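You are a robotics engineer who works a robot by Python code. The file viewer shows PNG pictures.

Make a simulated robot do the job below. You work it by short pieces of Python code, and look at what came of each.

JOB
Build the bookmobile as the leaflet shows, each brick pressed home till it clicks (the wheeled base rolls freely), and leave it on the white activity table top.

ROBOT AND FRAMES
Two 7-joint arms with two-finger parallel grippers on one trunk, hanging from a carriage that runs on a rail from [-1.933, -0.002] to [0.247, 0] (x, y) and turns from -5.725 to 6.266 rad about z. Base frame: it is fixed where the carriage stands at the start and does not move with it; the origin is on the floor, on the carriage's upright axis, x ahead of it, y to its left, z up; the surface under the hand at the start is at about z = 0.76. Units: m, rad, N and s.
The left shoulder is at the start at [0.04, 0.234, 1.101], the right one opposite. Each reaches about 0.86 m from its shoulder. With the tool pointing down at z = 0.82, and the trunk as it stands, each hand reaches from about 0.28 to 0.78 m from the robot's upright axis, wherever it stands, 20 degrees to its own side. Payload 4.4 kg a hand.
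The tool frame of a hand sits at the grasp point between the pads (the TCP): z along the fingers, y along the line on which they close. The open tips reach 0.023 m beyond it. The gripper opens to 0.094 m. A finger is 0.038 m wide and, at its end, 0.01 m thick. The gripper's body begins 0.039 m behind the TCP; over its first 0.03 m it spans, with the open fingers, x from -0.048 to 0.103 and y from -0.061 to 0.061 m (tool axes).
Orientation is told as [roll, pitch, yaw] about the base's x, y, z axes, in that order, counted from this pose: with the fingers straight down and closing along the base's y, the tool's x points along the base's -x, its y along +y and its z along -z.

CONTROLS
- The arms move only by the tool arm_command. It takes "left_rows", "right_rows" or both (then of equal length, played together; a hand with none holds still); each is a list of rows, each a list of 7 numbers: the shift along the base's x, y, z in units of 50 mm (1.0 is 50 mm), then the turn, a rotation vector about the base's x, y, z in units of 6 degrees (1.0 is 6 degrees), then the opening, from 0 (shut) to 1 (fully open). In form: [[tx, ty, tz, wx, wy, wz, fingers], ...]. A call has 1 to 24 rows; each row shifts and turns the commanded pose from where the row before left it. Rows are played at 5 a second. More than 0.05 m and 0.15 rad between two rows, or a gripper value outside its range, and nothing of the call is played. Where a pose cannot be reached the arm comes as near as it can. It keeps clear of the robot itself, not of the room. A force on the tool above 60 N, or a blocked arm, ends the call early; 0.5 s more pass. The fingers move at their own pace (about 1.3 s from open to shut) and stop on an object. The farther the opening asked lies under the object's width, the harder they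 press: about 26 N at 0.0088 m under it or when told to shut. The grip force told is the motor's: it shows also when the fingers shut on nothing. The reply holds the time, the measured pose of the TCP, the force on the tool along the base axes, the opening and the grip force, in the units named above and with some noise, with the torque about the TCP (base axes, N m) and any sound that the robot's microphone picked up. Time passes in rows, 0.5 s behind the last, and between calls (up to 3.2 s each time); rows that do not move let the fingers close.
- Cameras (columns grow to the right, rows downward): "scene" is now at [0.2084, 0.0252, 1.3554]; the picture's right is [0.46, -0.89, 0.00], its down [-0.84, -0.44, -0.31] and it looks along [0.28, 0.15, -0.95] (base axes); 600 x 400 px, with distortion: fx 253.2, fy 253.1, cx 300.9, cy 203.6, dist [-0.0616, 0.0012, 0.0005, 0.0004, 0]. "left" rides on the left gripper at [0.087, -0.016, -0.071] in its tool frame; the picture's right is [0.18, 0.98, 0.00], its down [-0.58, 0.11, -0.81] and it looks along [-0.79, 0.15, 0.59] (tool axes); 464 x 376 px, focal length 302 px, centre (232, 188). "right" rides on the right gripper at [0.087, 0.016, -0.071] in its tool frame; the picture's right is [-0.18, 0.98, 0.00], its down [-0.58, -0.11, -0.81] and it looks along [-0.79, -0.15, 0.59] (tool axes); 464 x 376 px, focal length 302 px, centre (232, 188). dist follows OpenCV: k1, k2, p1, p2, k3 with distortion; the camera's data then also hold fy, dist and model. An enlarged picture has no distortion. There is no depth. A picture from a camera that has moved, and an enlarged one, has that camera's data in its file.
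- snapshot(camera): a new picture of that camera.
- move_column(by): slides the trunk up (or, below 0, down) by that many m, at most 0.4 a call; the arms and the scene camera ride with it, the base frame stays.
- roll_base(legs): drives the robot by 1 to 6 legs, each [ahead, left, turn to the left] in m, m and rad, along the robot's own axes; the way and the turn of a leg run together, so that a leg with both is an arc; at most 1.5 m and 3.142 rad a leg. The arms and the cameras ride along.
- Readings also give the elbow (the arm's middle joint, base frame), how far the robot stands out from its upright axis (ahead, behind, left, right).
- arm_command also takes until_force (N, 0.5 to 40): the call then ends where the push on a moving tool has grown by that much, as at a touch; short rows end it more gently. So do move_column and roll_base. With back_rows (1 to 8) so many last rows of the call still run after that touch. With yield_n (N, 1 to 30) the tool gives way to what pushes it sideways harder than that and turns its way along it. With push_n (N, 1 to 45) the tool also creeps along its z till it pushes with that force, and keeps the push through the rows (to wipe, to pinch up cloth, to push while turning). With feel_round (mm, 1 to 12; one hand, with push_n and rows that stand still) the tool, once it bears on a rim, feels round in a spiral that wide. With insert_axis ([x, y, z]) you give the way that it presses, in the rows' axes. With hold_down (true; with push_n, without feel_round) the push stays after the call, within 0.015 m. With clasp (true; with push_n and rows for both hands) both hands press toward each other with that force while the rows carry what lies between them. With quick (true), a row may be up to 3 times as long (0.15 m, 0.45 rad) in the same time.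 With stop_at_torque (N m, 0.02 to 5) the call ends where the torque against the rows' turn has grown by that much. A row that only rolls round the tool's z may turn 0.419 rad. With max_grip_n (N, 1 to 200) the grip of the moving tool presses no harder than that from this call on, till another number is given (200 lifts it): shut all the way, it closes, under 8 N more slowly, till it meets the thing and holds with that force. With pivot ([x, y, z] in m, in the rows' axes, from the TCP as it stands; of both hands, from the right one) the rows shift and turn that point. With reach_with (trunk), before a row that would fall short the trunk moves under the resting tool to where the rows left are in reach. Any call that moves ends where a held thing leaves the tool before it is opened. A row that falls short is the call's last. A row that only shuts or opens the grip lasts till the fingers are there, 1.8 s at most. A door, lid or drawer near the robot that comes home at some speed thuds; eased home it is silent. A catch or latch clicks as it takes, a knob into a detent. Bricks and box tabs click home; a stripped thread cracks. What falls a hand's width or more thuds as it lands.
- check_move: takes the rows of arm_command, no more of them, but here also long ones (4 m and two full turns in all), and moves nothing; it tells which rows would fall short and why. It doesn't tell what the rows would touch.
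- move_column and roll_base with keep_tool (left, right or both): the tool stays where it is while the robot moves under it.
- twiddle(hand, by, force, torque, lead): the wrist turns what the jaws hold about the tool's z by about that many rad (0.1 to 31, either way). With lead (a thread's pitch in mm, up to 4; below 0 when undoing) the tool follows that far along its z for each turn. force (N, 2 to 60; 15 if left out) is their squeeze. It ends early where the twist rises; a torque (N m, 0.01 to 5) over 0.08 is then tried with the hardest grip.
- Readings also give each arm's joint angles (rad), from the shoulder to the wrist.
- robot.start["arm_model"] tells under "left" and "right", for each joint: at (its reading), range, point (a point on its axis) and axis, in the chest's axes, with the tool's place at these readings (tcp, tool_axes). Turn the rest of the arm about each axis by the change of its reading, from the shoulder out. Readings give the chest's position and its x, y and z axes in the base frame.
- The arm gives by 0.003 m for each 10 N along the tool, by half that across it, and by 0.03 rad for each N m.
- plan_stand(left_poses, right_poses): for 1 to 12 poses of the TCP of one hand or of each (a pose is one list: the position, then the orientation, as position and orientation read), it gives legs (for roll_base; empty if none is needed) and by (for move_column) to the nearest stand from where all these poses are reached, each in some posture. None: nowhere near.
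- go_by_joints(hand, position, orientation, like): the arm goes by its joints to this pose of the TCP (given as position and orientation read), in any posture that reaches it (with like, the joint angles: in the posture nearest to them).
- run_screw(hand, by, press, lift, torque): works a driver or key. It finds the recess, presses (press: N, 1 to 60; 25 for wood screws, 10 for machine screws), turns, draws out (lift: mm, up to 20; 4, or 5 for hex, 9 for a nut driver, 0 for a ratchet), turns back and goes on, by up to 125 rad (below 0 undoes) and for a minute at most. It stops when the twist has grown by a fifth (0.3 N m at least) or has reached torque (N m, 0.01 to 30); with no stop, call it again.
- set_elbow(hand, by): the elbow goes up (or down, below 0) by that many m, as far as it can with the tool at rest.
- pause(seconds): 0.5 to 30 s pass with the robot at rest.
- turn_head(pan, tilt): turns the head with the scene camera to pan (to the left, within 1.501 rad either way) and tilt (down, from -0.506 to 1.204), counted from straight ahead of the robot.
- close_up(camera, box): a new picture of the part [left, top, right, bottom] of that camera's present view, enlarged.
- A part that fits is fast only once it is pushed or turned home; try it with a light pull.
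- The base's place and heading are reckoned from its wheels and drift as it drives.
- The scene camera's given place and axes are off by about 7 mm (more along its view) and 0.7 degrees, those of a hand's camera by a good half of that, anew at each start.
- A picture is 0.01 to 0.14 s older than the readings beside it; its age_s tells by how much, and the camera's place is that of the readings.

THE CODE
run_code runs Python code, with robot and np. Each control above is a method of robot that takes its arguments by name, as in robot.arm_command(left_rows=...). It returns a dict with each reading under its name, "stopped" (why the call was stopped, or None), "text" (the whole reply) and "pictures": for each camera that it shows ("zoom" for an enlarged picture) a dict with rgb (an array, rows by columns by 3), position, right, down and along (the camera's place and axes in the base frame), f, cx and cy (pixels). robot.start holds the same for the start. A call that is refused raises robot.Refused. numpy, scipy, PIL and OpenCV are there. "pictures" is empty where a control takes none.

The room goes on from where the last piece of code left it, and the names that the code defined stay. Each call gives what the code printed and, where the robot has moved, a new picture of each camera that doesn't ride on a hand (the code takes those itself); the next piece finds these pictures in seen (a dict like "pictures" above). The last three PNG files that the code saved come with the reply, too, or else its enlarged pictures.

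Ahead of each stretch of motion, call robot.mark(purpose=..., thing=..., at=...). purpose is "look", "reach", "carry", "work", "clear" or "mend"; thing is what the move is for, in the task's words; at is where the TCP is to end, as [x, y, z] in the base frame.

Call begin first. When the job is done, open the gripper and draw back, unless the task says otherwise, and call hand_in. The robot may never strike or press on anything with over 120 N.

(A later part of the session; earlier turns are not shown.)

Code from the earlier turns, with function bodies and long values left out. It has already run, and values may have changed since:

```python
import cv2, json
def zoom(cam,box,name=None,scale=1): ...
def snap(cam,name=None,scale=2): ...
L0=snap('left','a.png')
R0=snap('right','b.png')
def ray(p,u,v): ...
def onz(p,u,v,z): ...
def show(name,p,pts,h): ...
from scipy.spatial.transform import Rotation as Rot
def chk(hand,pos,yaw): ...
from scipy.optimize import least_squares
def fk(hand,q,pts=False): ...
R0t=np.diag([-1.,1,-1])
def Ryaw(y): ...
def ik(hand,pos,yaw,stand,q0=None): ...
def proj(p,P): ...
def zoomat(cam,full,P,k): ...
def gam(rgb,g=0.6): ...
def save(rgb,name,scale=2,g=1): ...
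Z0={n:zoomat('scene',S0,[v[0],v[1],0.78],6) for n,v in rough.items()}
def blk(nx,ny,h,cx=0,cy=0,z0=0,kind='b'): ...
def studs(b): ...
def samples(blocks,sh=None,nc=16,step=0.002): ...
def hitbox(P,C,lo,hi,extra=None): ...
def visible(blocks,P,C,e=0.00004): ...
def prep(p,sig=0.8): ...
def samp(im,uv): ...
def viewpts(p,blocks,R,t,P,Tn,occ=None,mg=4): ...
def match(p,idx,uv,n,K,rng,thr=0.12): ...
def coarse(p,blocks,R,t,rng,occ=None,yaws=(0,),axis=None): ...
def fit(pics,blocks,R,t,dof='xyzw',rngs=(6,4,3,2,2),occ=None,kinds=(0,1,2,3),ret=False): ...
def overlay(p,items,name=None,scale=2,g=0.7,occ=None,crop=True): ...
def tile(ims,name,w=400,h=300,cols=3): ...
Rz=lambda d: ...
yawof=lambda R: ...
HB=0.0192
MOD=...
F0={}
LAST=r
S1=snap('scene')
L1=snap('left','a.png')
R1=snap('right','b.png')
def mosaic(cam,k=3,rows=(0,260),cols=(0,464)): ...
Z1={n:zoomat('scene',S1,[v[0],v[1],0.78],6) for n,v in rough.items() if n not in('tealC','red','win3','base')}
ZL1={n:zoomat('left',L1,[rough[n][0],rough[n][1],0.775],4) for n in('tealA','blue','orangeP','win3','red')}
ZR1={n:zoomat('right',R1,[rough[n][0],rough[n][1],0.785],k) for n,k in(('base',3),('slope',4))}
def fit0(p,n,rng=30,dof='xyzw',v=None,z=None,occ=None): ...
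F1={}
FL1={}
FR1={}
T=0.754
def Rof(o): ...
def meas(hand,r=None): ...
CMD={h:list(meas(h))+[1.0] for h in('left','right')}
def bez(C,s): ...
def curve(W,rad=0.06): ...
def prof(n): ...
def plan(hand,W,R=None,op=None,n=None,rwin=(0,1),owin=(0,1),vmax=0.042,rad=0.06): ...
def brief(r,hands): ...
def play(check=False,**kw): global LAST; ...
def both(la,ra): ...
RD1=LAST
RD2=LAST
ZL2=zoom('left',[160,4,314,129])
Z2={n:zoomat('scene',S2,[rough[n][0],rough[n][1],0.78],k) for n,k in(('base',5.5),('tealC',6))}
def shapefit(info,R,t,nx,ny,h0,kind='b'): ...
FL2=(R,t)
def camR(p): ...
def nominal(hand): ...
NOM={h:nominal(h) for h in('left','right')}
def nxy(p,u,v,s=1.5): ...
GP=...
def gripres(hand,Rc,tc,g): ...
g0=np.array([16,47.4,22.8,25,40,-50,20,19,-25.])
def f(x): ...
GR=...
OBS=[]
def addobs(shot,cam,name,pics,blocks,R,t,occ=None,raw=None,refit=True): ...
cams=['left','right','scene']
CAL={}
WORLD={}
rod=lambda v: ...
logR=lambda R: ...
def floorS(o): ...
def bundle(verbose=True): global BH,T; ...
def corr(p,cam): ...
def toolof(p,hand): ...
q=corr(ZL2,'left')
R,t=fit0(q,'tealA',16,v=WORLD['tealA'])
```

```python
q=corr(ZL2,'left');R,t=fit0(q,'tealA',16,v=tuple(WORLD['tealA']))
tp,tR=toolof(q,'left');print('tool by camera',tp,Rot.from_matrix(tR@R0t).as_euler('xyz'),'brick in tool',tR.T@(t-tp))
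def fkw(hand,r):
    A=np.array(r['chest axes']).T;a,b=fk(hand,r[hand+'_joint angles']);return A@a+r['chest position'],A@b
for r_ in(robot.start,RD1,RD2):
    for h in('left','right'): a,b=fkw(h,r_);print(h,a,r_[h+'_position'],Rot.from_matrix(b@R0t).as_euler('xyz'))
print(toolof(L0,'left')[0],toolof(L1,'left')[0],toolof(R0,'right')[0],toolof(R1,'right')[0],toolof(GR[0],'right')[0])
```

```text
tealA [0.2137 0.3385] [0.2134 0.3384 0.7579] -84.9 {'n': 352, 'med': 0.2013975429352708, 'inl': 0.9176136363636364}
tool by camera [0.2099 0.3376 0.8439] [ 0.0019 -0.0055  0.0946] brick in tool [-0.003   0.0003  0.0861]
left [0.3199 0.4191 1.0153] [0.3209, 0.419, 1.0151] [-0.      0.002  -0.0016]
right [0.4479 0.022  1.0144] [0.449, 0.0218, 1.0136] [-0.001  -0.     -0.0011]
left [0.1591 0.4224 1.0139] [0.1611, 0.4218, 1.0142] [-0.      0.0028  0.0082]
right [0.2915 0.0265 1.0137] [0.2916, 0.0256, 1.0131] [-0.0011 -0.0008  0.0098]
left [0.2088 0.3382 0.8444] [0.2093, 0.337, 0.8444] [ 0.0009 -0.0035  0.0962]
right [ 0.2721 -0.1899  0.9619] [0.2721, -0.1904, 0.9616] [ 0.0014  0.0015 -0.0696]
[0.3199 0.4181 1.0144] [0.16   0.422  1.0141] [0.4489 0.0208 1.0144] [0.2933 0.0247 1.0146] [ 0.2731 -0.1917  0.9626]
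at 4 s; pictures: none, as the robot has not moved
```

```python
def rel(hand,d,rv=(0,0,0),op=None,n=None,**kw):
    return plan(hand,[CMD[hand][0]+np.array(d)],R=rod(rv)@CMD[hand][1],op=op,n=n,**kw)
def grip(hand,op,**kw): return play(**{hand:[[0,0,0,0,0,0,op]]},**kw)
def basepose(): 
    w=WORLD['base'];return Rz(w[2]),np.array([w[0],w[1],T+BH])
BR,Bt=basepose()
robot.mark(purpose='reach',thing='first teal 2x4 brick',at=[0.213,0.338,0.787])
play(left=rel('left',(0.0032,0.0007,-0.0563),(-0.0015,0.0035,-0.005),op=0.85))
r=grip('left',0)
assert 0.058<r['left_opening']<0.066
tgt=Bt+BR@[-0.032,-0.016,0.0295]
robot.mark(purpose='carry',thing='first teal 2x4 brick',at=tgt.tolist())
p=CMD['left'][0]
play(check=True,left=plan('left',[p+[0,0,0.08],tgt+[0,0,0.06],tgt+[0,0,0.022]],R=Ryaw(yawof(BR)+90),rwin=(0.1,0.9)))
L3=snap('left','a.png')
```

```text
t 4.8 stopped: None {"left joints allow a turn about the tool's z of": [4.014, -2.269]}
  left pos [0.2137, 0.338, 0.7887] cmd [0.2152 0.3387 0.7887] ori [0.001, 0.006, 0.095] F [0.0, -0.7, 0.0] M [-0.01, 0.02, 0.0] open 0.0799 grip 0.0 
    q [0.435, 1.119, -0.709, 2.189, 1.114, -1.63, 0.939] elbow [-0.0201, 0.5629, 0.9449] chest [-0.1561, 0.0002, 1.1006]
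t 6.0 stopped: None {'left_mean force': [-0.04, 0.2, 0.08], 'right_mean force': [0.11, -0.05, -0.08], "left joints allow a turn about the tool's z of": [4.014, -2.269]}
  left pos [0.2135, 0.3378, 0.7887] cmd [0.2152 0.3387 0.7887] ori [0.001, 0.006, 0.095] F [-0.4, -0.5, 0.0] M [0.0, 0.01, -0.02] open 0.0626 grip 25.8 
    q [0.435, 1.119, -0.709, 2.189, 1.114, -1.63, 0.939] elbow [-0.0231, 0.5614, 0.9436] chest [-0.1562, 0.0, 1.1006]
t 9.0 stopped: None {"left joints allow a turn about the tool's z of": [3.491, -2.618]}
  left pos [0.3939, 0.1243, 0.8442] cmd [0.3937 0.1239 0.8434] ori [0.0, 0.002, -0.523] F [0.2, 0.2, -0.2] M [-0.02, -0.01, 0.0] open 0.0626 grip 26.4 
    q [1.143, 0.482, -1.211, 1.609, 1.196, -1.724, 0.496] elbow [0.1984, 0.3837, 0.9666] chest [-0.1561, -0.0002, 1.1003]
at 9 s; pictures: scene, a.png
```

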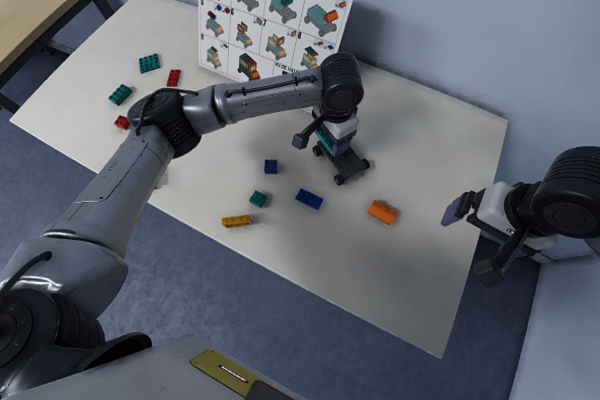

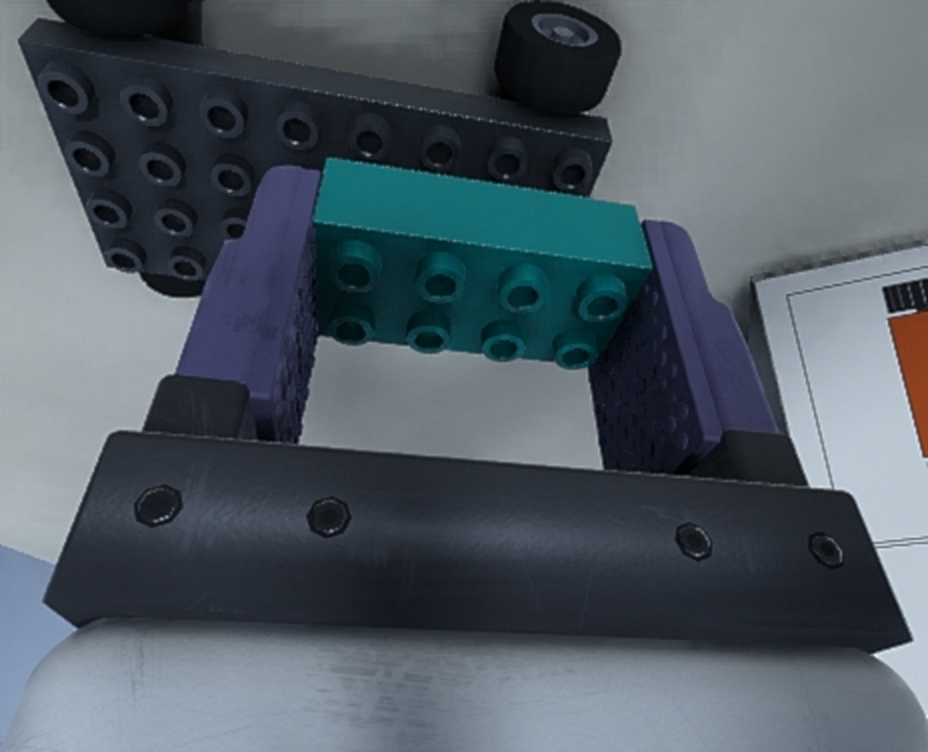

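```python
def mkocc(tp,tR,op,held=None):
    def occ(W,C):
        P=(W-tp)@tR;c=tR.T@(C-tp);o=np.zeros(len(P),bool);h=op/2+0.0009
        for s in(-1,1):
            for (xw,th,z0,z1) in((0.0205,0.0115,0.0,0.0243),(0.021,0.019,-0.04,0.008),(0.026,0.02,-0.06,-0.026)):
                ys=sorted((s*h,s*(h+th)));o|=hitbox(P,c,np.array([-xw,ys[0],z0]),np.array([xw,ys[1],z1]))
        o|=hitbox(P,c,np.array([-0.027,-0.05,-0.2]),np.array([0.027,0.05,-0.036]))
        if held is not None:
            b,R,t=held;b=b[0];P=(W-t)@R;c=R.T@(C-t);e=np.array([b['nx']*0.008+0.0005,b['ny']*0.008+0.0005,0])
            o|=hitbox(P,c,-e+[0,0,-0.0005],e+[0,0,b['h']+0.005])
        return o
    return occ
def stitch(ps):
    # joins enlargements of equal f into one picture
    f=ps[0]['f'];cx=max(p['cx'] for p in ps);cy=max(p['cy'] for p in ps)
    W=int(max(cx-p['cx'] for p in ps))+ps[0]['rgb'].shape[1];H=int(max(cy-p['cy'] for p in ps))+ps[0]['rgb'].shape[0];o=np.zeros((H,W,3),np.uint8)
    for p in ps: cv2.warpAffine(p['rgb'],np.array([[1,0,cx-p['cx']],[0,1,cy-p['cy']]]),(W,H),o,flags=cv2.INTER_LINEAR,borderMode=cv2.BORDER_TRANSPARENT)
    q={k:v for k,v in ps[0].items() if not k.startswith('_')};q.update(rgb=o,cx=cx,cy=cy);return q
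eul=lambda R: np.round(Rot.from_matrix(R).as_euler('xyz',degrees=True),2)
ASM=[blk(8,4,0.0064,z0=-0.0064)]
HELD={}
def shoot(hand,rows=(0,250),cols=(0,464)):
    ps=[corr(p,hand) for p in mosaic(hand,3,rows,cols)];return ps,stitch(ps)
def align(hand,goal,ps=None,name='a.png',crs=True):
    # goal = (x,y,z,yaw) of the part in the base's own frame
    global BR,Bt,PS
    PS=ps=ps or shoot(hand);ps,big=ps;tp,tR=toolof(ps[0],hand);op=LAST[hand+'_opening'];n,Rh,th=HELD[hand];b=MOD[n]
    o1=mkocc(tp,tR,op);R,t=tR@Rh,tp+tR@th
    if crs: R,t=coarse(big,b,R,t,20,o1)
    R,t,i=fit(ps,b,R,t,'xyzabw',rngs=(10,7,4,3,2,2),occ=o1)
    HELD[hand]=(n,tR.T@R,tR.T@(t-tp));print('held in tool mm',np.round(HELD[hand][2]*1e3,2),eul(R0t@tR.T@R),'world',eul(R),i)
    o2=mkocc(tp,tR,op,(b,R,t));Rb,tb=Rz(yawof(BR)),Bt
    Rb,tb=coarse(big,ASM,Rb,tb,24,o2)
    Rb,tb,i=fit(ps,ASM,Rb,tb,'xyzw',rngs=(10,7,4),occ=o2)
    Rb,tb,i=fit(ps,ASM,Rb,tb,'xyzabw',rngs=(4,3,2,2),occ=o2);print('base',tb,eul(Rb),i)
    BR,Bt=Rb,tb
    overlay(big,[(b,R,t,o1),(ASM,Rb,tb,o2)],name,1,crop=False)
    e=Rb.T@(t-tb)-np.array(goal[:3]);E=Rb.T@R@Rz(goal[3]).T
    print('part off goal (u,v,z) mm',np.round(e*1e3,2),'deg',eul(E))
    return dict(hand=hand,R=R,t=t,Rb=Rb,tb=tb,tp=tp,goal=goal,e=e,E=E)
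def toward(A,off=(0,0,0),rot=True,**kw):
    # rows that bring the part to goal+off (base's own frame)
    g=A['goal'];rv=logR(A['Rb']@Rz(g[3])@A['R'].T)*np.array(rot,float)
    tg=A['tb']+A['Rb']@(np.array(g[:3])+off);tcp=tg+rod(rv)@(A['tp']-A['t'])
    return rel(A['hand'],tcp-A['tp'],rv,**kw)
HELD['left']=('tealA',R0t@Rz(-90),np.array([0,0,0.030]))
g1=(-0.032,-0.016,0,0)
A=align('left',g1)
```

```text
held in tool mm [ 0.53  0.38 30.23] [  0.55   0.16 -89.96] world [   0.49    0.09 -120.05] {'n': 362, 'med': 0.3015698679635007, 'inl': 0.8176795580110497}
base [0.392  0.0885 0.7889] [  -0.01   -0.04 -120.2 ] {'n': 528, 'med': 0.16619328999197389, 'inl': 0.9166666666666666}
part off goal (u,v,z) mm [-0.98 -0.25 23.58] deg [0.5  0.13 0.15]
at 9 s; pictures: a.png
```

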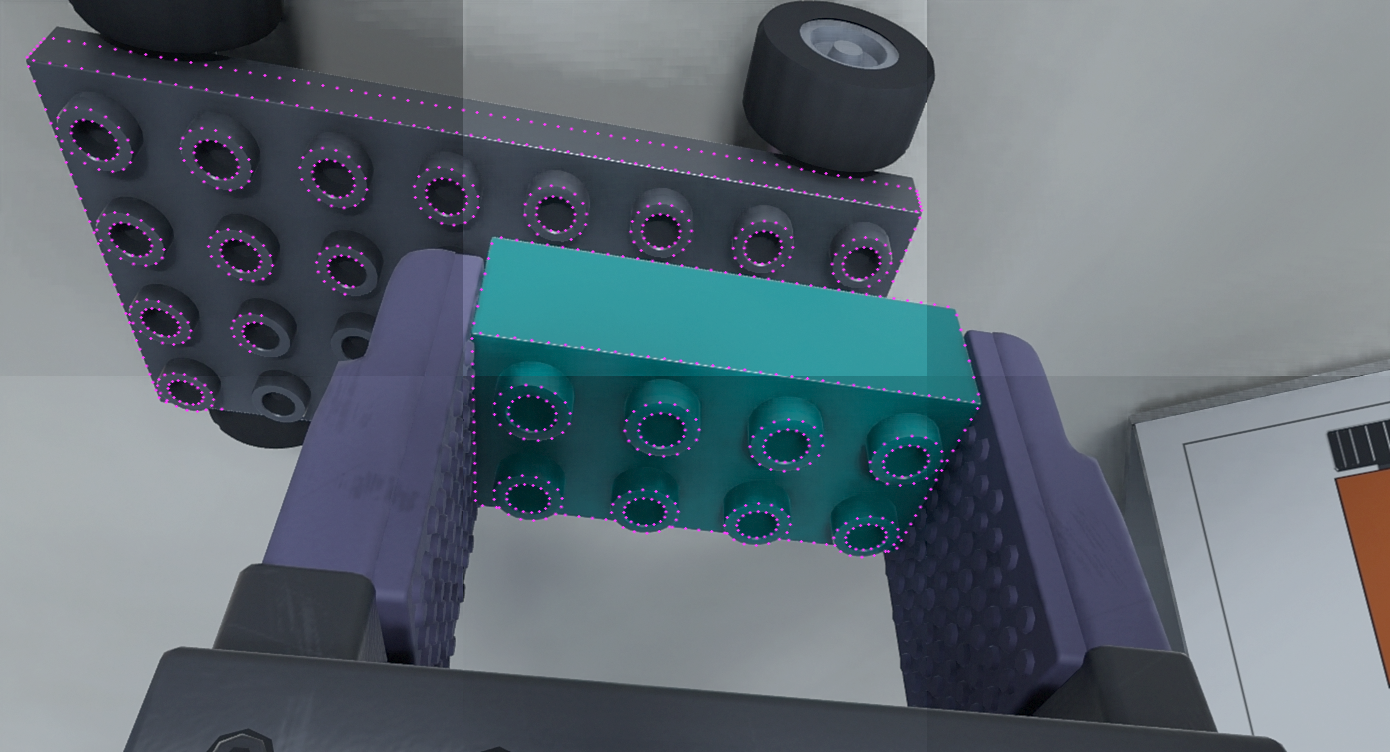

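```python
ASM[0]=blk(8,4,0.0096,z0=-0.0096);MOD['base']=[ASM[0]]
A=align('left',g1,PS)
tp,tR=toolof(PS[0][0],'left')
addobs('l3','left','base',PS[0],ASM,BR,Bt,occ=mkocc(tp,tR,LAST['left_opening'],(MOD['tealA'],A['R'],A['t'])))
play(left=toward(A,(0,0,0.0065),n=3))
A=align('left',g1)
```

```text
held in tool mm [ 0.53  0.38 30.23] [  0.55   0.16 -89.96] world [   0.5     0.09 -120.05] {'n': 362, 'med': 0.308403712912605, 'inl': 0.8204419889502762}
base [0.392  0.0885 0.7889] [  -0.06   -0.06 -120.2 ] {'n': 567, 'med': 0.1648388907969779, 'inl': 0.9206349206349206}
part off goal (u,v,z) mm [-0.96 -0.24 23.58] deg [0.56 0.15 0.15]
t 10.1 stopped: None {"left joints allow a turn about the tool's z of": [3.491, -2.618]}
  left pos [0.3936, 0.1241, 0.8278] cmd [0.3937 0.1229 0.8264] ori [-0.005, 0.01, -0.528] F [-0.4, -0.3, 0.5] M [0.03, -0.01, 0.03] open 0.0626 grip 25.9 
    q [1.122, 0.473, -1.223, 1.585, 1.182, -1.705, 0.478] elbow [0.1982, 0.3812, 0.9615] chest [-0.1561, 0.0001, 1.1007]
held in tool mm [ 0.53  0.38 30.22] [  0.55   0.17 -89.95] world [   0.07   -0.08 -120.28] {'n': 364, 'med': 0.32876531275029586, 'inl': 0.8104395604395604}
base [0.3912 0.0879 0.7907] [   0.23    0.06 -120.07] {'n': 379, 'med': 0.24900425743007554, 'inl': 0.8179419525065963}
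part off goal (u,v,z) mm [-0.54 -0.42  6.29] deg [-0.16 -0.14 -0.2 ]
at 10 s; pictures: scene, a.png
```

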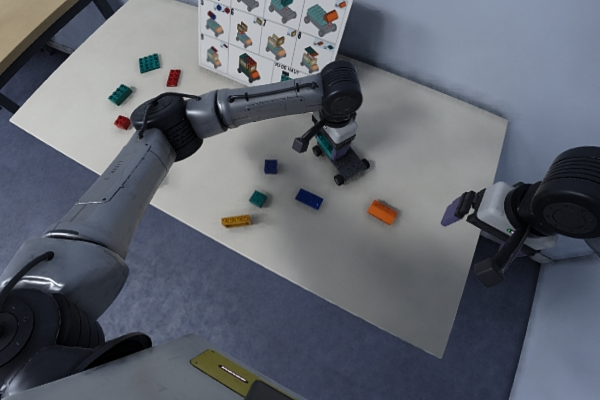

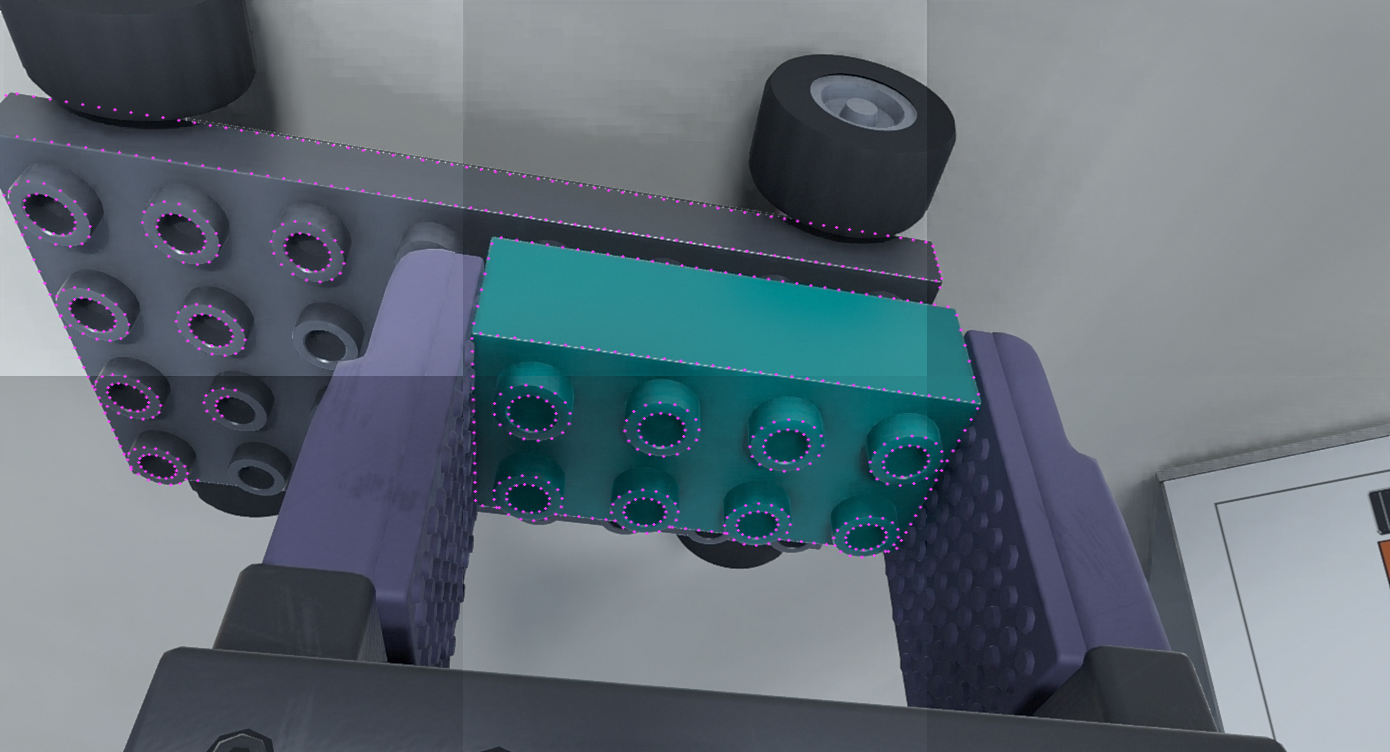

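```python
def press(A,force=25,extra=0.010,step=0.0015,gain=1.0):
    h=A['hand'];op=CMD[h][2];lat=-gain*(A['Rb']@np.r_[A['e'][:2],0]);lat[2]=0
    D=A['e'][2]+extra;n=int(np.ceil(D/step));rows=np.zeros((n,7));rows[:,6]=op;rows[:,2]=-D/n/0.05;rows[0,:2]=lat[:2]/0.05
    return play(**{h:rows},until_force=force)
robot.mark(purpose='work',thing='first teal 2x4 brick',at=[0.3935,0.1235,0.821])
r=press(A,25);print(r['text'])
A=align('left',g1)
```

```text
t 12.6 stopped: stopped in row 10 (left hand): the force on the tool changed by as much as was asked; the commanded pose now lies on the row's line, as far along as the tool got {"left joints allow a turn about the tool's z of": [3.491, -2.618], 'stopped in row 10 (left hand)': "the force on the tool changed by as much as was asked; the commanded pose now lies on the row's line, as far along as the tool got"}
  left pos [0.395, 0.1222, 0.8253] cmd [0.395  0.1222 0.8253] ori [0.002, 0.008, -0.527] F [0.9, -0.1, 1.3] M [-0.02, 0.03, -0.03] open 0.0626 grip 26.2 
    q [1.119, 0.469, -1.223, 1.583, 1.171, -1.702, 0.48] elbow [0.1992, 0.3803, 0.9575] chest [-0.1561, 0.0006, 1.1005]
clock: 12.6
left_position: [0.395, 0.1222, 0.8253]
left_orientation: [0.002, 0.008, -0.527]
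left_contact_force: [0.9, -0.1, 1.3]
left_torque: [-0.02, 0.03, -0.03]
left_opening: 0.0626
left_grasp_force: 26.2
left_joint angles: [1.119, 0.469, -1.223, 1.583, 1.171, -1.702, 0.48]
left_elbow: [0.1992, 0.3803, 0.9575]
right_position: [0.2721, -0.19, 0.9619]
right_orientation: [0.002, 0.0, -0.07]
right_contact_force: [0.4, 0.2, 0.2]
right_torque: [-0.03, 0.01, -0.04]
right_opening: 0.0938
right_grasp_force: 0.1
right_joint angles: [1.473, 0.852, -1.375, 2.154, 1.585, -1.707, 1.377]
right_elbow: [0.1613, -0.4916, 1.08]
left joints allow a turn about the tool's z of: [3.491, -2.618]
trunk travel left (down, up): [-0.238, 0.532]
robot x, y, heading: [-0.1521, -0.0007, 0.01]
stands out: [0.605, 0.094, 0.457, 0.567]
chest position: [-0.1561, 0.0006, 1.1005]
chest axes: [[1.0, 0.0097, 0.0001], [-0.0097, 1.0, 0.0003], [-0.0001, -0.0003, 1.0]]
head pan, tilt: [0.48, 1.251]
stopped in row 10 (left hand): the force on the tool changed by as much as was asked; the commanded pose now lies on the row's line, as far along as the tool got
held in tool mm [ 0.6   0.56 30.19] [  0.62   0.1  -90.01] world [   0.28    0.11 -120.3 ] {'n': 348, 'med': 0.2817891803880093, 'inl': 0.8333333333333334}
base [0.391  0.0903 0.7908] [  -0.17    0.22 -120.22] {'n': 375, 'med': 0.3472254693003579, 'inl': 0.7653333333333333}
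part off goal (u,v,z) mm [2.34 1.19 3.6 ] deg [ 0.45 -0.1  -0.08]
at 13 s; pictures: scene, a.png
```

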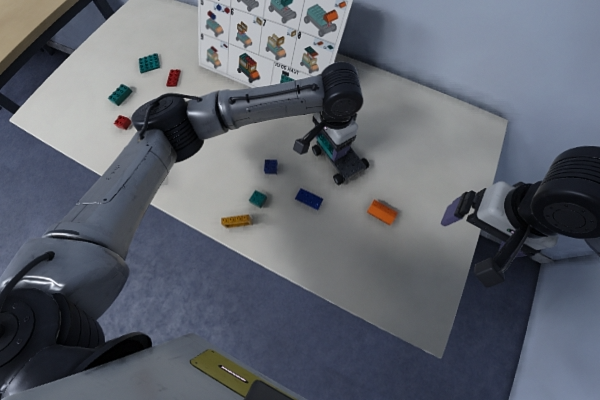

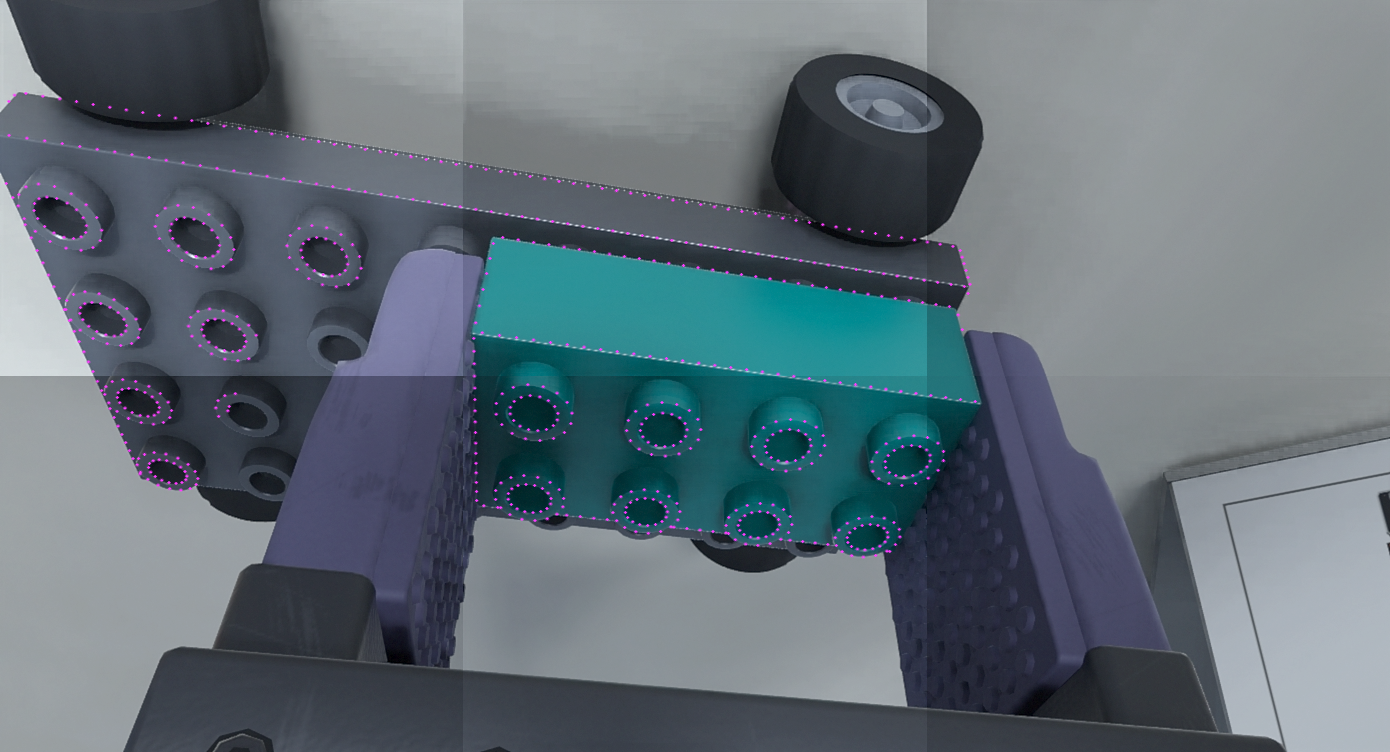

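```python
def sceneshot(P,k=6):
    z=zoomat('scene',S1,P,k);z.update({k:S1[k] for k in('position','right','down','along')});return corr(z,'scene')
zs=sceneshot(Bt+[0,0.01,0.005])
z2=dict(Z2['base']);z2.update({k:S1[k] for k in('position','right','down','along')});z2=corr(z2,'scene')
Rb0,tb0=basepose();Rb0,tb0,i=fit([z2],ASM,Rb0,np.r_[tb0[:2]+[0.001,0],0.790],'xyw');print(tb0,eul(Rb0),i)
tp,tR=meas('left');o2=mkocc(tp,tR,0.0626,(MOD['tealA'],A['R'],A['t']));o1=mkocc(tp,tR,0.0626)
Rb1,tb1=coarse(zs,ASM,Rb0,tb0,12,o2);Rb1,tb1,i=fit([zs],ASM,Rb1,tb1,'xyw',occ=o2);print(tb1,eul(Rb1),i,Rb0.T@(tb1-tb0)*1e3)
Rh,th=coarse(zs,MOD['tealA'],A['R'],A['t'],10,o1);Rh,th,i=fit([zs],MOD['tealA'],Rh,th,'xy',occ=o1);print(Rb1.T@(th-tb1)*1e3-[-32,-16,0],i)
overlay(zs,[(ASM,Rb1,tb1,o2),(MOD['tealA'],Rh,th,o1)],'a.png',3,0.55)
save(zs['rgb'],'b.png',2,0.55)
R,t,i=fit(PS[0],MOD['tealA'],A['R'],A['t'],'xyzabw',rngs=(3,3),occ=mkocc(*toolof(PS[0][0],'left'),0.0626),ret=True);shapefit(i,R,t,4,2,HB)
```

```text
[0.3925 0.0886 0.79  ] [   0.      0.   -120.16] {'n': 1326, 'med': 0.19408148600923916, 'inl': 0.9411764705882353}
[0.3935 0.0902 0.79  ] [   0.      0.   -120.17] {'n': 599, 'med': 0.19125491844175768, 'inl': 0.9365609348914858} [-1.9275  0.0748  0.    ]
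[2.364  0.8974 4.5218] {'n': 114, 'med': 0.2837871277333677, 'inl': 0.8508771929824561}
[-0.1231  0.0425  0.1555 -0.1081 -0.0282 -0.0146  4.6222  2.9215  4.3511  0.2808 19.054 ] 0.2576243407531977
at 13 s; pictures: a.png, b.png
```

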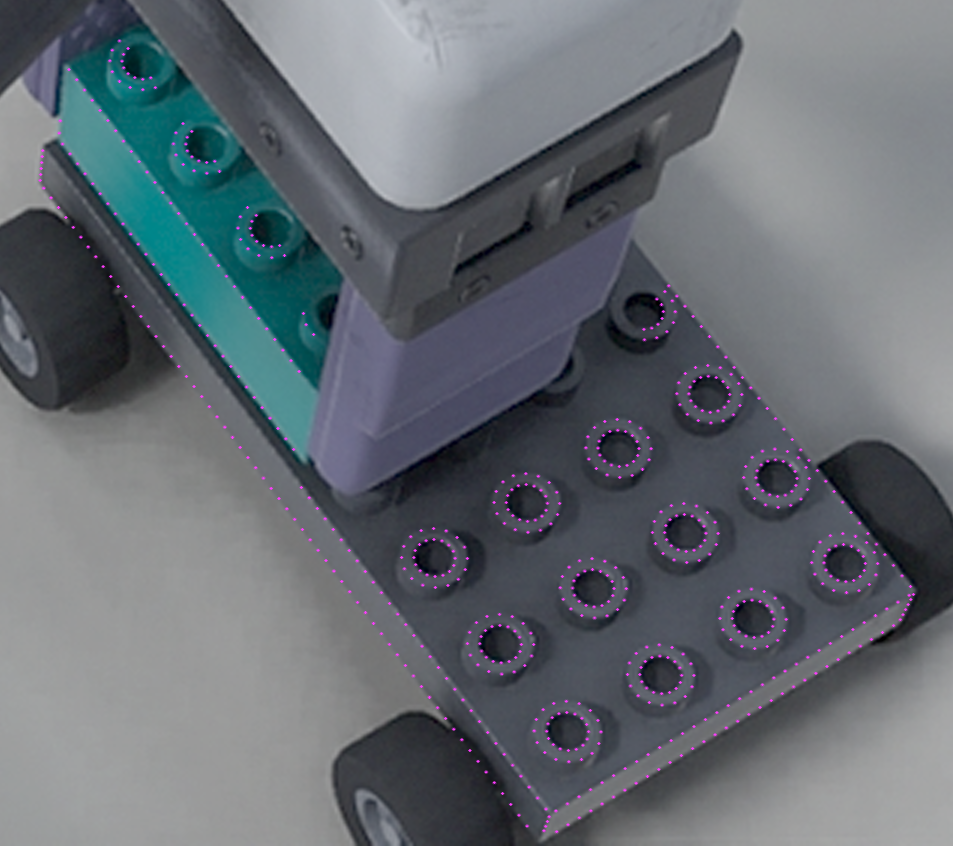

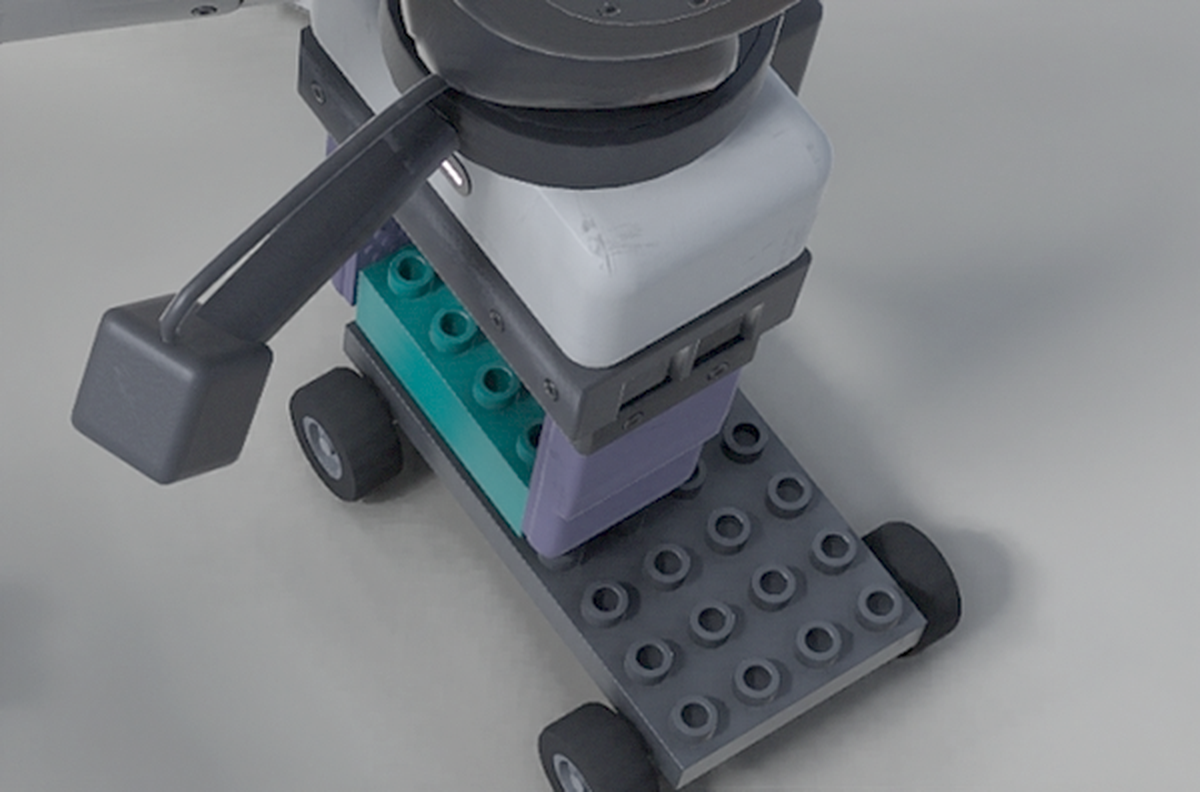

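```python
def uvrows(hand,steps,op=None):
    Rb=Rz(yawof(BR));op=CMD[hand][2] if op is None else op
    return np.array([np.r_[Rb@np.array(s)*1e-3/0.05,0,0,0,op] for s in steps])
def fuv(hand):
    Rb=Rz(yawof(BR));print('F uvz',Rb.T@np.array(LAST.get(hand+'_mean force',LAST[hand+'_contact_force'])),'M',Rb.T@np.array(LAST[hand+'_torque']))
robot.mark(purpose='mend',thing='first teal 2x4 brick',at=[0.395,0.125,0.822])
play(left=uvrows('left',[(-0.3,-0.2,1.5),(-2.0,-0.9,0),(0,0,-1.7),(0,0,-1.7),(0,0,-1.7)]))
fuv('left');A=align('left',g1)
```

```text
t 14.0 stopped: None {"left joints allow a turn about the tool's z of": [3.491, -2.618]}
  left pos [0.3951, 0.1254, 0.8241] cmd [0.3952 0.1247 0.8217] ori [-0.001, 0.007, -0.528] F [-0.5, -0.1, 5.5] M [0.13, -0.13, 0.02] open 0.0626 grip 25.8 
    q [1.115, 0.476, -1.22, 1.583, 1.173, -1.702, 0.475] elbow [0.1983, 0.3842, 0.9555] chest [-0.1561, 0.0005, 1.1008]
F uvz [ 0.3381 -0.3817  5.5   ] M [0.0469 0.1778 0.02  ]
held in tool mm [ 0.52  0.38 30.19] [  0.6    0.13 -89.96] world [   0.24    0.05 -120.18] {'n': 366, 'med': 0.2854680891866981, 'inl': 0.8142076502732241}
base [0.3918 0.0884 0.7907] [   0.      0.03 -120.39] {'n': 373, 'med': 0.273736037397894, 'inl': 0.8096514745308311}
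part off goal (u,v,z) mm [-0.21 -0.58  3.9 ] deg [0.24 0.02 0.21]
at 14 s; pictures: scene, a.png
```

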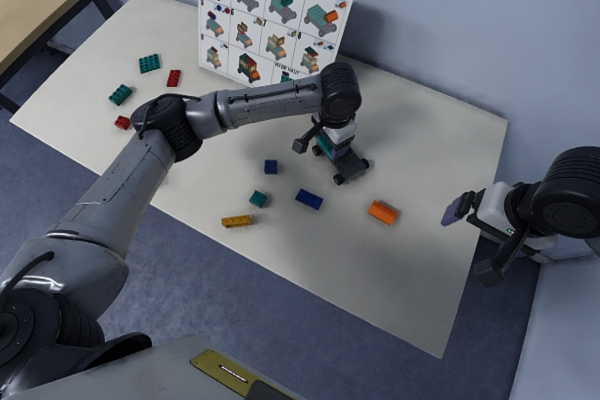

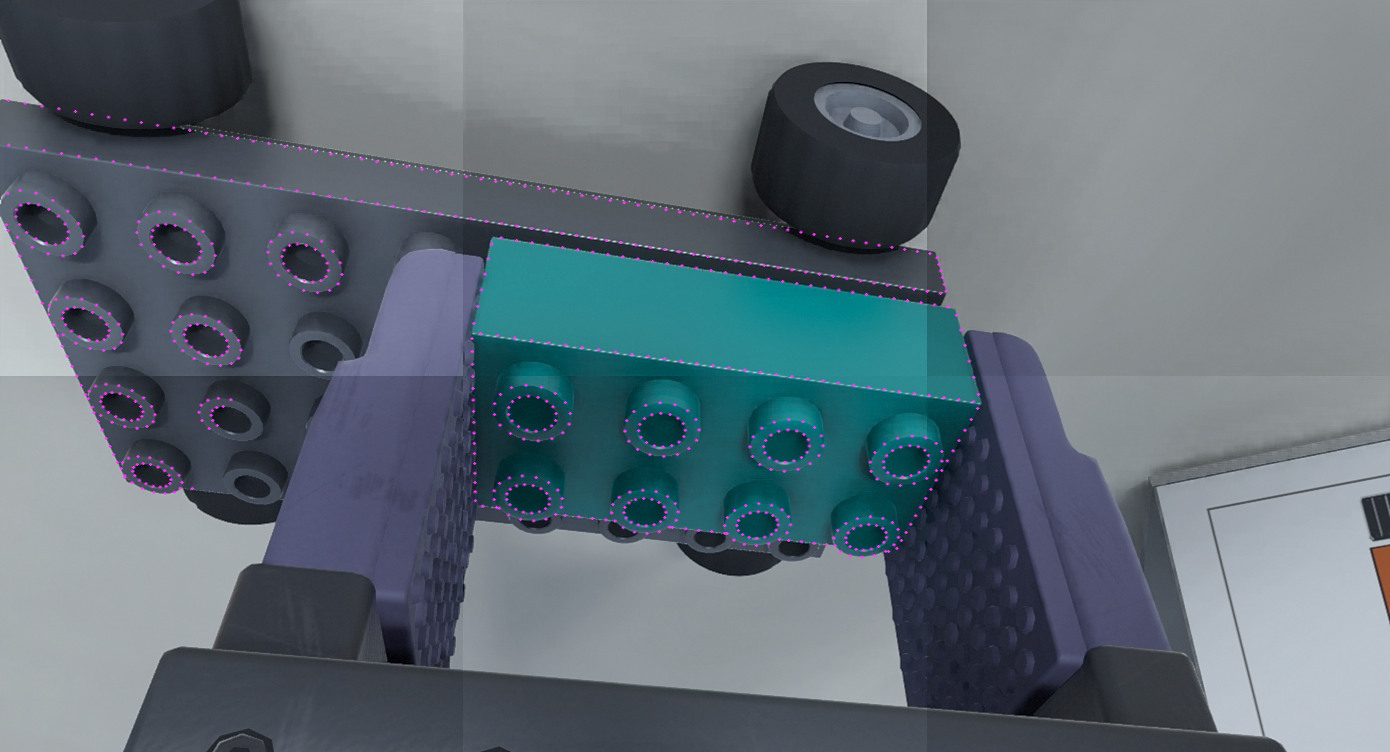

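```python
robot.mark(purpose='work',thing='first teal 2x4 brick',at=[0.3955,0.125,0.820])
r=play(left=[[0,0,0,0,0,0,0]]*2,push_n=30,feel_round=1.5);print(r['text'])
fuv('left');A=align('left',g1)
```

```text
t 30.9 stopped: None {'left_mean force': [-0.2, 0.07, 8.95], 'right_mean force': [0.01, 0.03, -0.04], "left joints allow a turn about the tool's z of": [3.491, -2.618], 'the left tool went since the first touch': [0.0002, -0.0018, -0.0039]}
  left pos [0.3943, 0.1242, 0.8201] cmd [0.3943 0.1242 0.8201] ori [-0.013, 0.02, -0.522] F [1.6, -0.6, 7.9] M [0.18, -0.05, -0.01] open 0.0626 grip 26.2 
    q [1.094, 0.466, -1.196, 1.573, 1.166, -1.717, 0.471] elbow [0.1952, 0.3788, 0.95] chest [-0.1549, -0.0008, 1.0999]
clock: 30.9
left_position: [0.3943, 0.1242, 0.8201]
left_orientation: [-0.013, 0.02, -0.522]
left_contact_force: [1.6, -0.6, 7.9]
left_mean force: [-0.2, 0.07, 8.95]
left_torque: [0.18, -0.05, -0.01]
left_opening: 0.0626
left_grasp_force: 26.2
left_joint angles: [1.094, 0.466, -1.196, 1.573, 1.166, -1.717, 0.471]
left_elbow: [0.1952, 0.3788, 0.95]
right_position: [0.2742, -0.1906, 0.9628]
right_orientation: [0.0, 0.0, -0.07]
right_contact_force: [0.4, -0.5, 0.6]
right_mean force: [0.01, 0.03, -0.04]
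right_torque: [-0.04, 0.0, 0.0]
right_opening: 0.0938
right_grasp_force: 0.0
right_joint angles: [1.471, 0.852, -1.377, 2.154, 1.583, -1.707, 1.377]
right_elbow: [0.1601, -0.4937, 1.0795]
left joints allow a turn about the tool's z of: [3.491, -2.618]
the left tool went since the first touch: [0.0002, -0.0018, -0.0039]
trunk travel left (down, up): [-0.238, 0.532]
robot x, y, heading: [-0.1521, -0.0007, 0.01]
stands out: [0.609, 0.094, 0.456, 0.568]
chest position: [-0.1549, -0.0008, 1.0999]
chest axes: [[1.0, 0.0096, 0.0008], [-0.0096, 1.0, -0.0002], [-0.0008, 0.0002, 1.0]]
head pan, tilt: [0.48, 1.251]
F uvz [ 0.0408 -0.2079  8.95  ] M [-0.0479  0.1806 -0.01  ]
held in tool mm [ 0.75  0.29 30.02] [  0.45   0.02 -90.07] world [  -0.64   -0.79 -119.84] {'n': 362, 'med': 0.26532525096777276, 'inl': 0.8314917127071824}
base [0.3917 0.0872 0.7904] [   0.08   -0.74 -119.83] {'n': 379, 'med': 0.23998346643798663, 'inl': 0.8944591029023746}
part off goal (u,v,z) mm [-0.05  0.01  0.25] deg [-0.72 -0.05 -0.01]
at 31 s; pictures: scene, a.png
```

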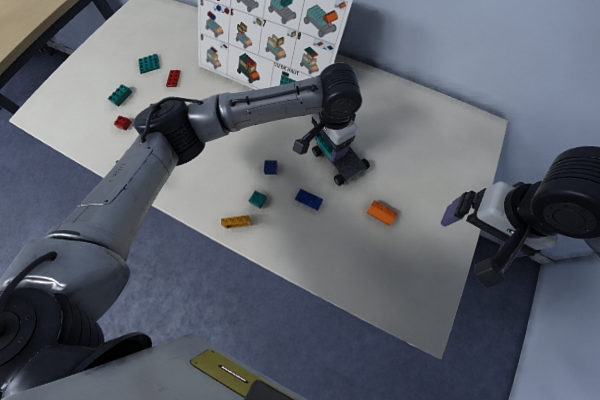

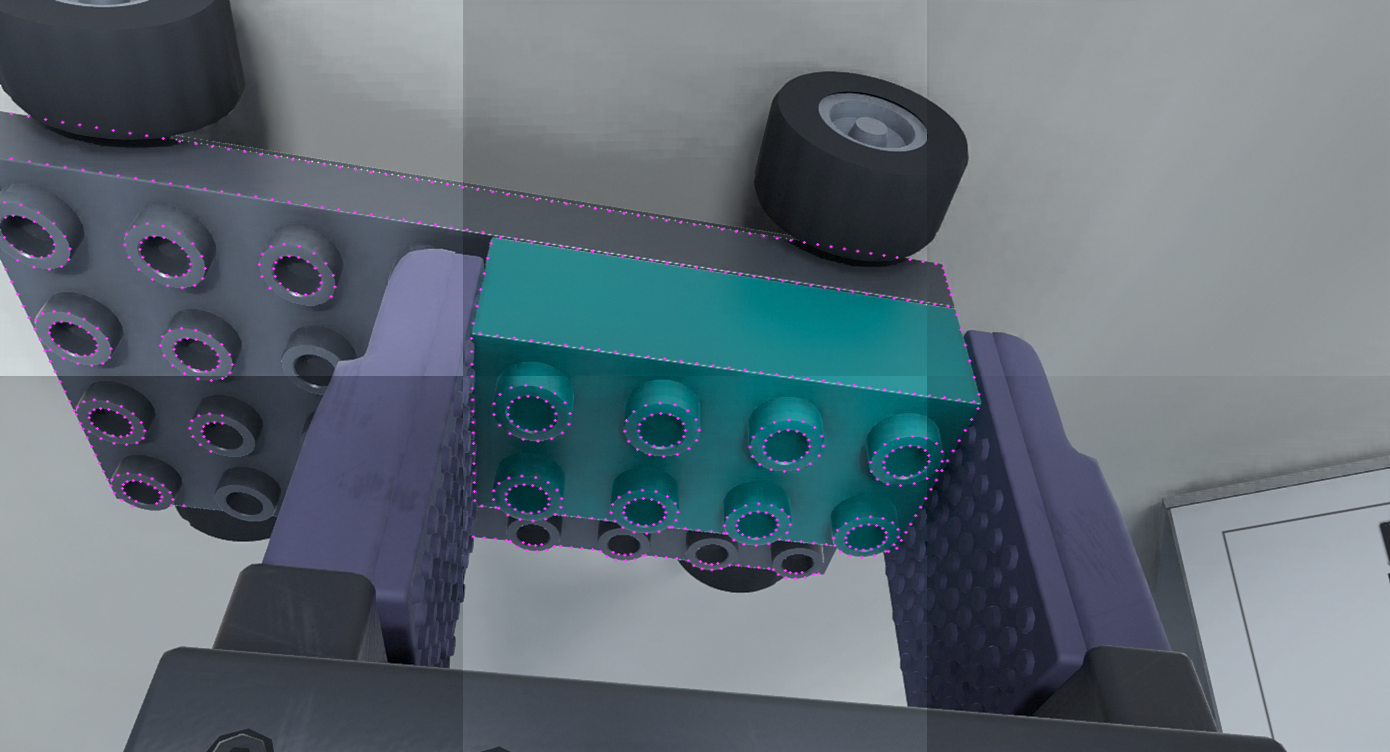

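```python
rows=np.zeros((8,7));rows[:2,3]=0.4/6/2;rows[:2,4]=-0.8/6/2
r=play(left=rows,push_n=30);print(r['text'])
fuv('left');A=align('left',g1)
```

```text
t 32.8 stopped: None {'left_mean force': [-4.48, 2.72, 30.06], 'right_mean force': [0.06, 0.23, 0.06], "left joints allow a turn about the tool's z of": [3.491, -2.793], 'heard': 'click'}
  left pos [0.3948, 0.125, 0.8199] cmd [0.3948 0.125  0.8199] ori [-0.001, 0.004, -0.524] F [-4.5, 3.0, 31.2] M [0.04, -0.12, 0.01] open 0.0626 grip 25.5 
    q [1.091, 0.468, -1.197, 1.583, 1.148, -1.71, 0.469] elbow [0.1951, 0.3817, 0.9475] chest [-0.1535, 0.0003, 1.1006]
clock: 32.8
left_position: [0.3948, 0.125, 0.8199]
left_orientation: [-0.001, 0.004, -0.524]
left_contact_force: [-4.5, 3.0, 31.2]
left_mean force: [-4.48, 2.72, 30.06]
left_torque: [0.04, -0.12, 0.01]
left_opening: 0.0626
left_grasp_force: 25.5
left_joint angles: [1.091, 0.468, -1.197, 1.583, 1.148, -1.71, 0.469]
left_elbow: [0.1951, 0.3817, 0.9475]
right_position: [0.2747, -0.1896, 0.9621]
right_orientation: [0.002, 0.0, -0.07]
right_contact_force: [0.2, 0.2, -0.1]
right_mean force: [0.06, 0.23, 0.06]
right_torque: [-0.01, -0.02, -0.02]
right_opening: 0.0938
right_grasp_force: 0.0
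right_joint angles: [1.471, 0.852, -1.377, 2.154, 1.583, -1.705, 1.377]
right_elbow: [0.1601, -0.4937, 1.0795]
left joints allow a turn about the tool's z of: [3.491, -2.793]
trunk travel left (down, up): [-0.238, 0.532]
robot x, y, heading: [-0.1522, -0.0007, 0.01]
stands out: [0.606, 0.094, 0.458, 0.567]
chest position: [-0.1535, 0.0003, 1.1006]
chest axes: [[1.0, 0.0098, 0.0011], [-0.0098, 1.0, 0.0009], [-0.0011, -0.0009, 1.0]]
head pan, tilt: [0.48, 1.251]
heard: click
F uvz [-0.1313 -5.2394 30.06  ] M [0.0842 0.0944 0.01  ]
held in tool mm [ 0.78  0.31 29.98] [  0.38   0.06 -89.98] world [   0.14    0.01 -120.11] {'n': 365, 'med': 0.26787518958364137, 'inl': 0.8684931506849315}
base [0.3922 0.0893 0.7904] [   0.09   -0.07 -120.17] {'n': 348, 'med': 0.19807871793967746, 'inl': 0.9051724137931034}
part off goal (u,v,z) mm [-0.06  0.03  0.04] deg [0.04 0.08 0.06]
at 33 s; pictures: scene, a.png
```

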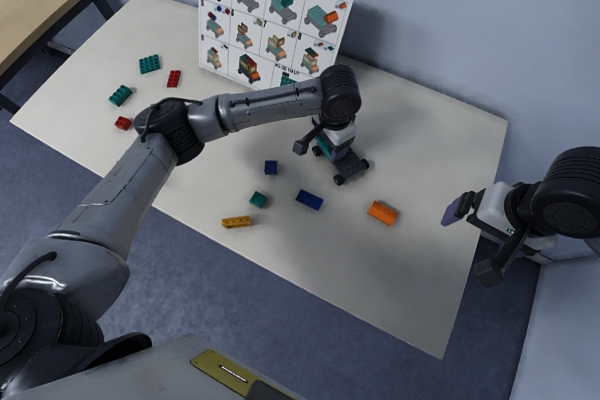

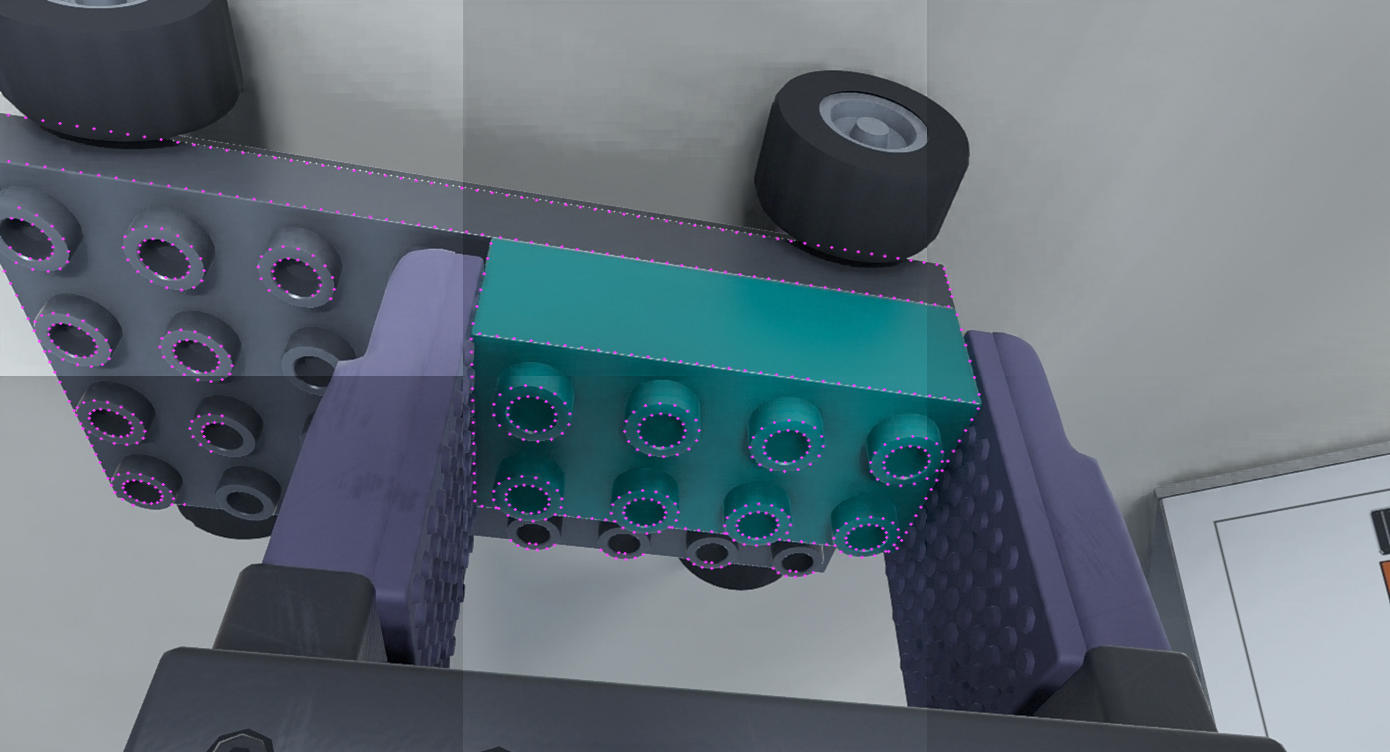

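```python
ASM.append(blk(4,2,HB,-0.032,-0.016))
robot.mark(purpose='clear',thing='first teal 2x4 brick',at=[0.395,0.125,0.90])
r=play(left=uvrows('left',[(0,0,2.5),(0,0,2.5)]));fuv('left')
```

```text
t 33.5 stopped: None {"left joints allow a turn about the tool's z of": [3.491, -2.618]}
  left pos [0.3951, 0.1253, 0.8199] cmd [0.3948 0.125  0.8249] ori [0.0, 0.01, -0.525] F [-1.3, 1.5, 18.0] M [-0.05, -0.32, -0.04] open 0.0626 grip 26.0 
    q [1.093, 0.468, -1.197, 1.58, 1.15, -1.712, 0.466] elbow [0.1951, 0.3817, 0.9475] chest [-0.1537, -0.0002, 1.1004]
F uvz [-0.6436 -1.8777 18.    ] M [ 0.3018  0.1176 -0.04  ]
at 34 s; pictures: scene
```

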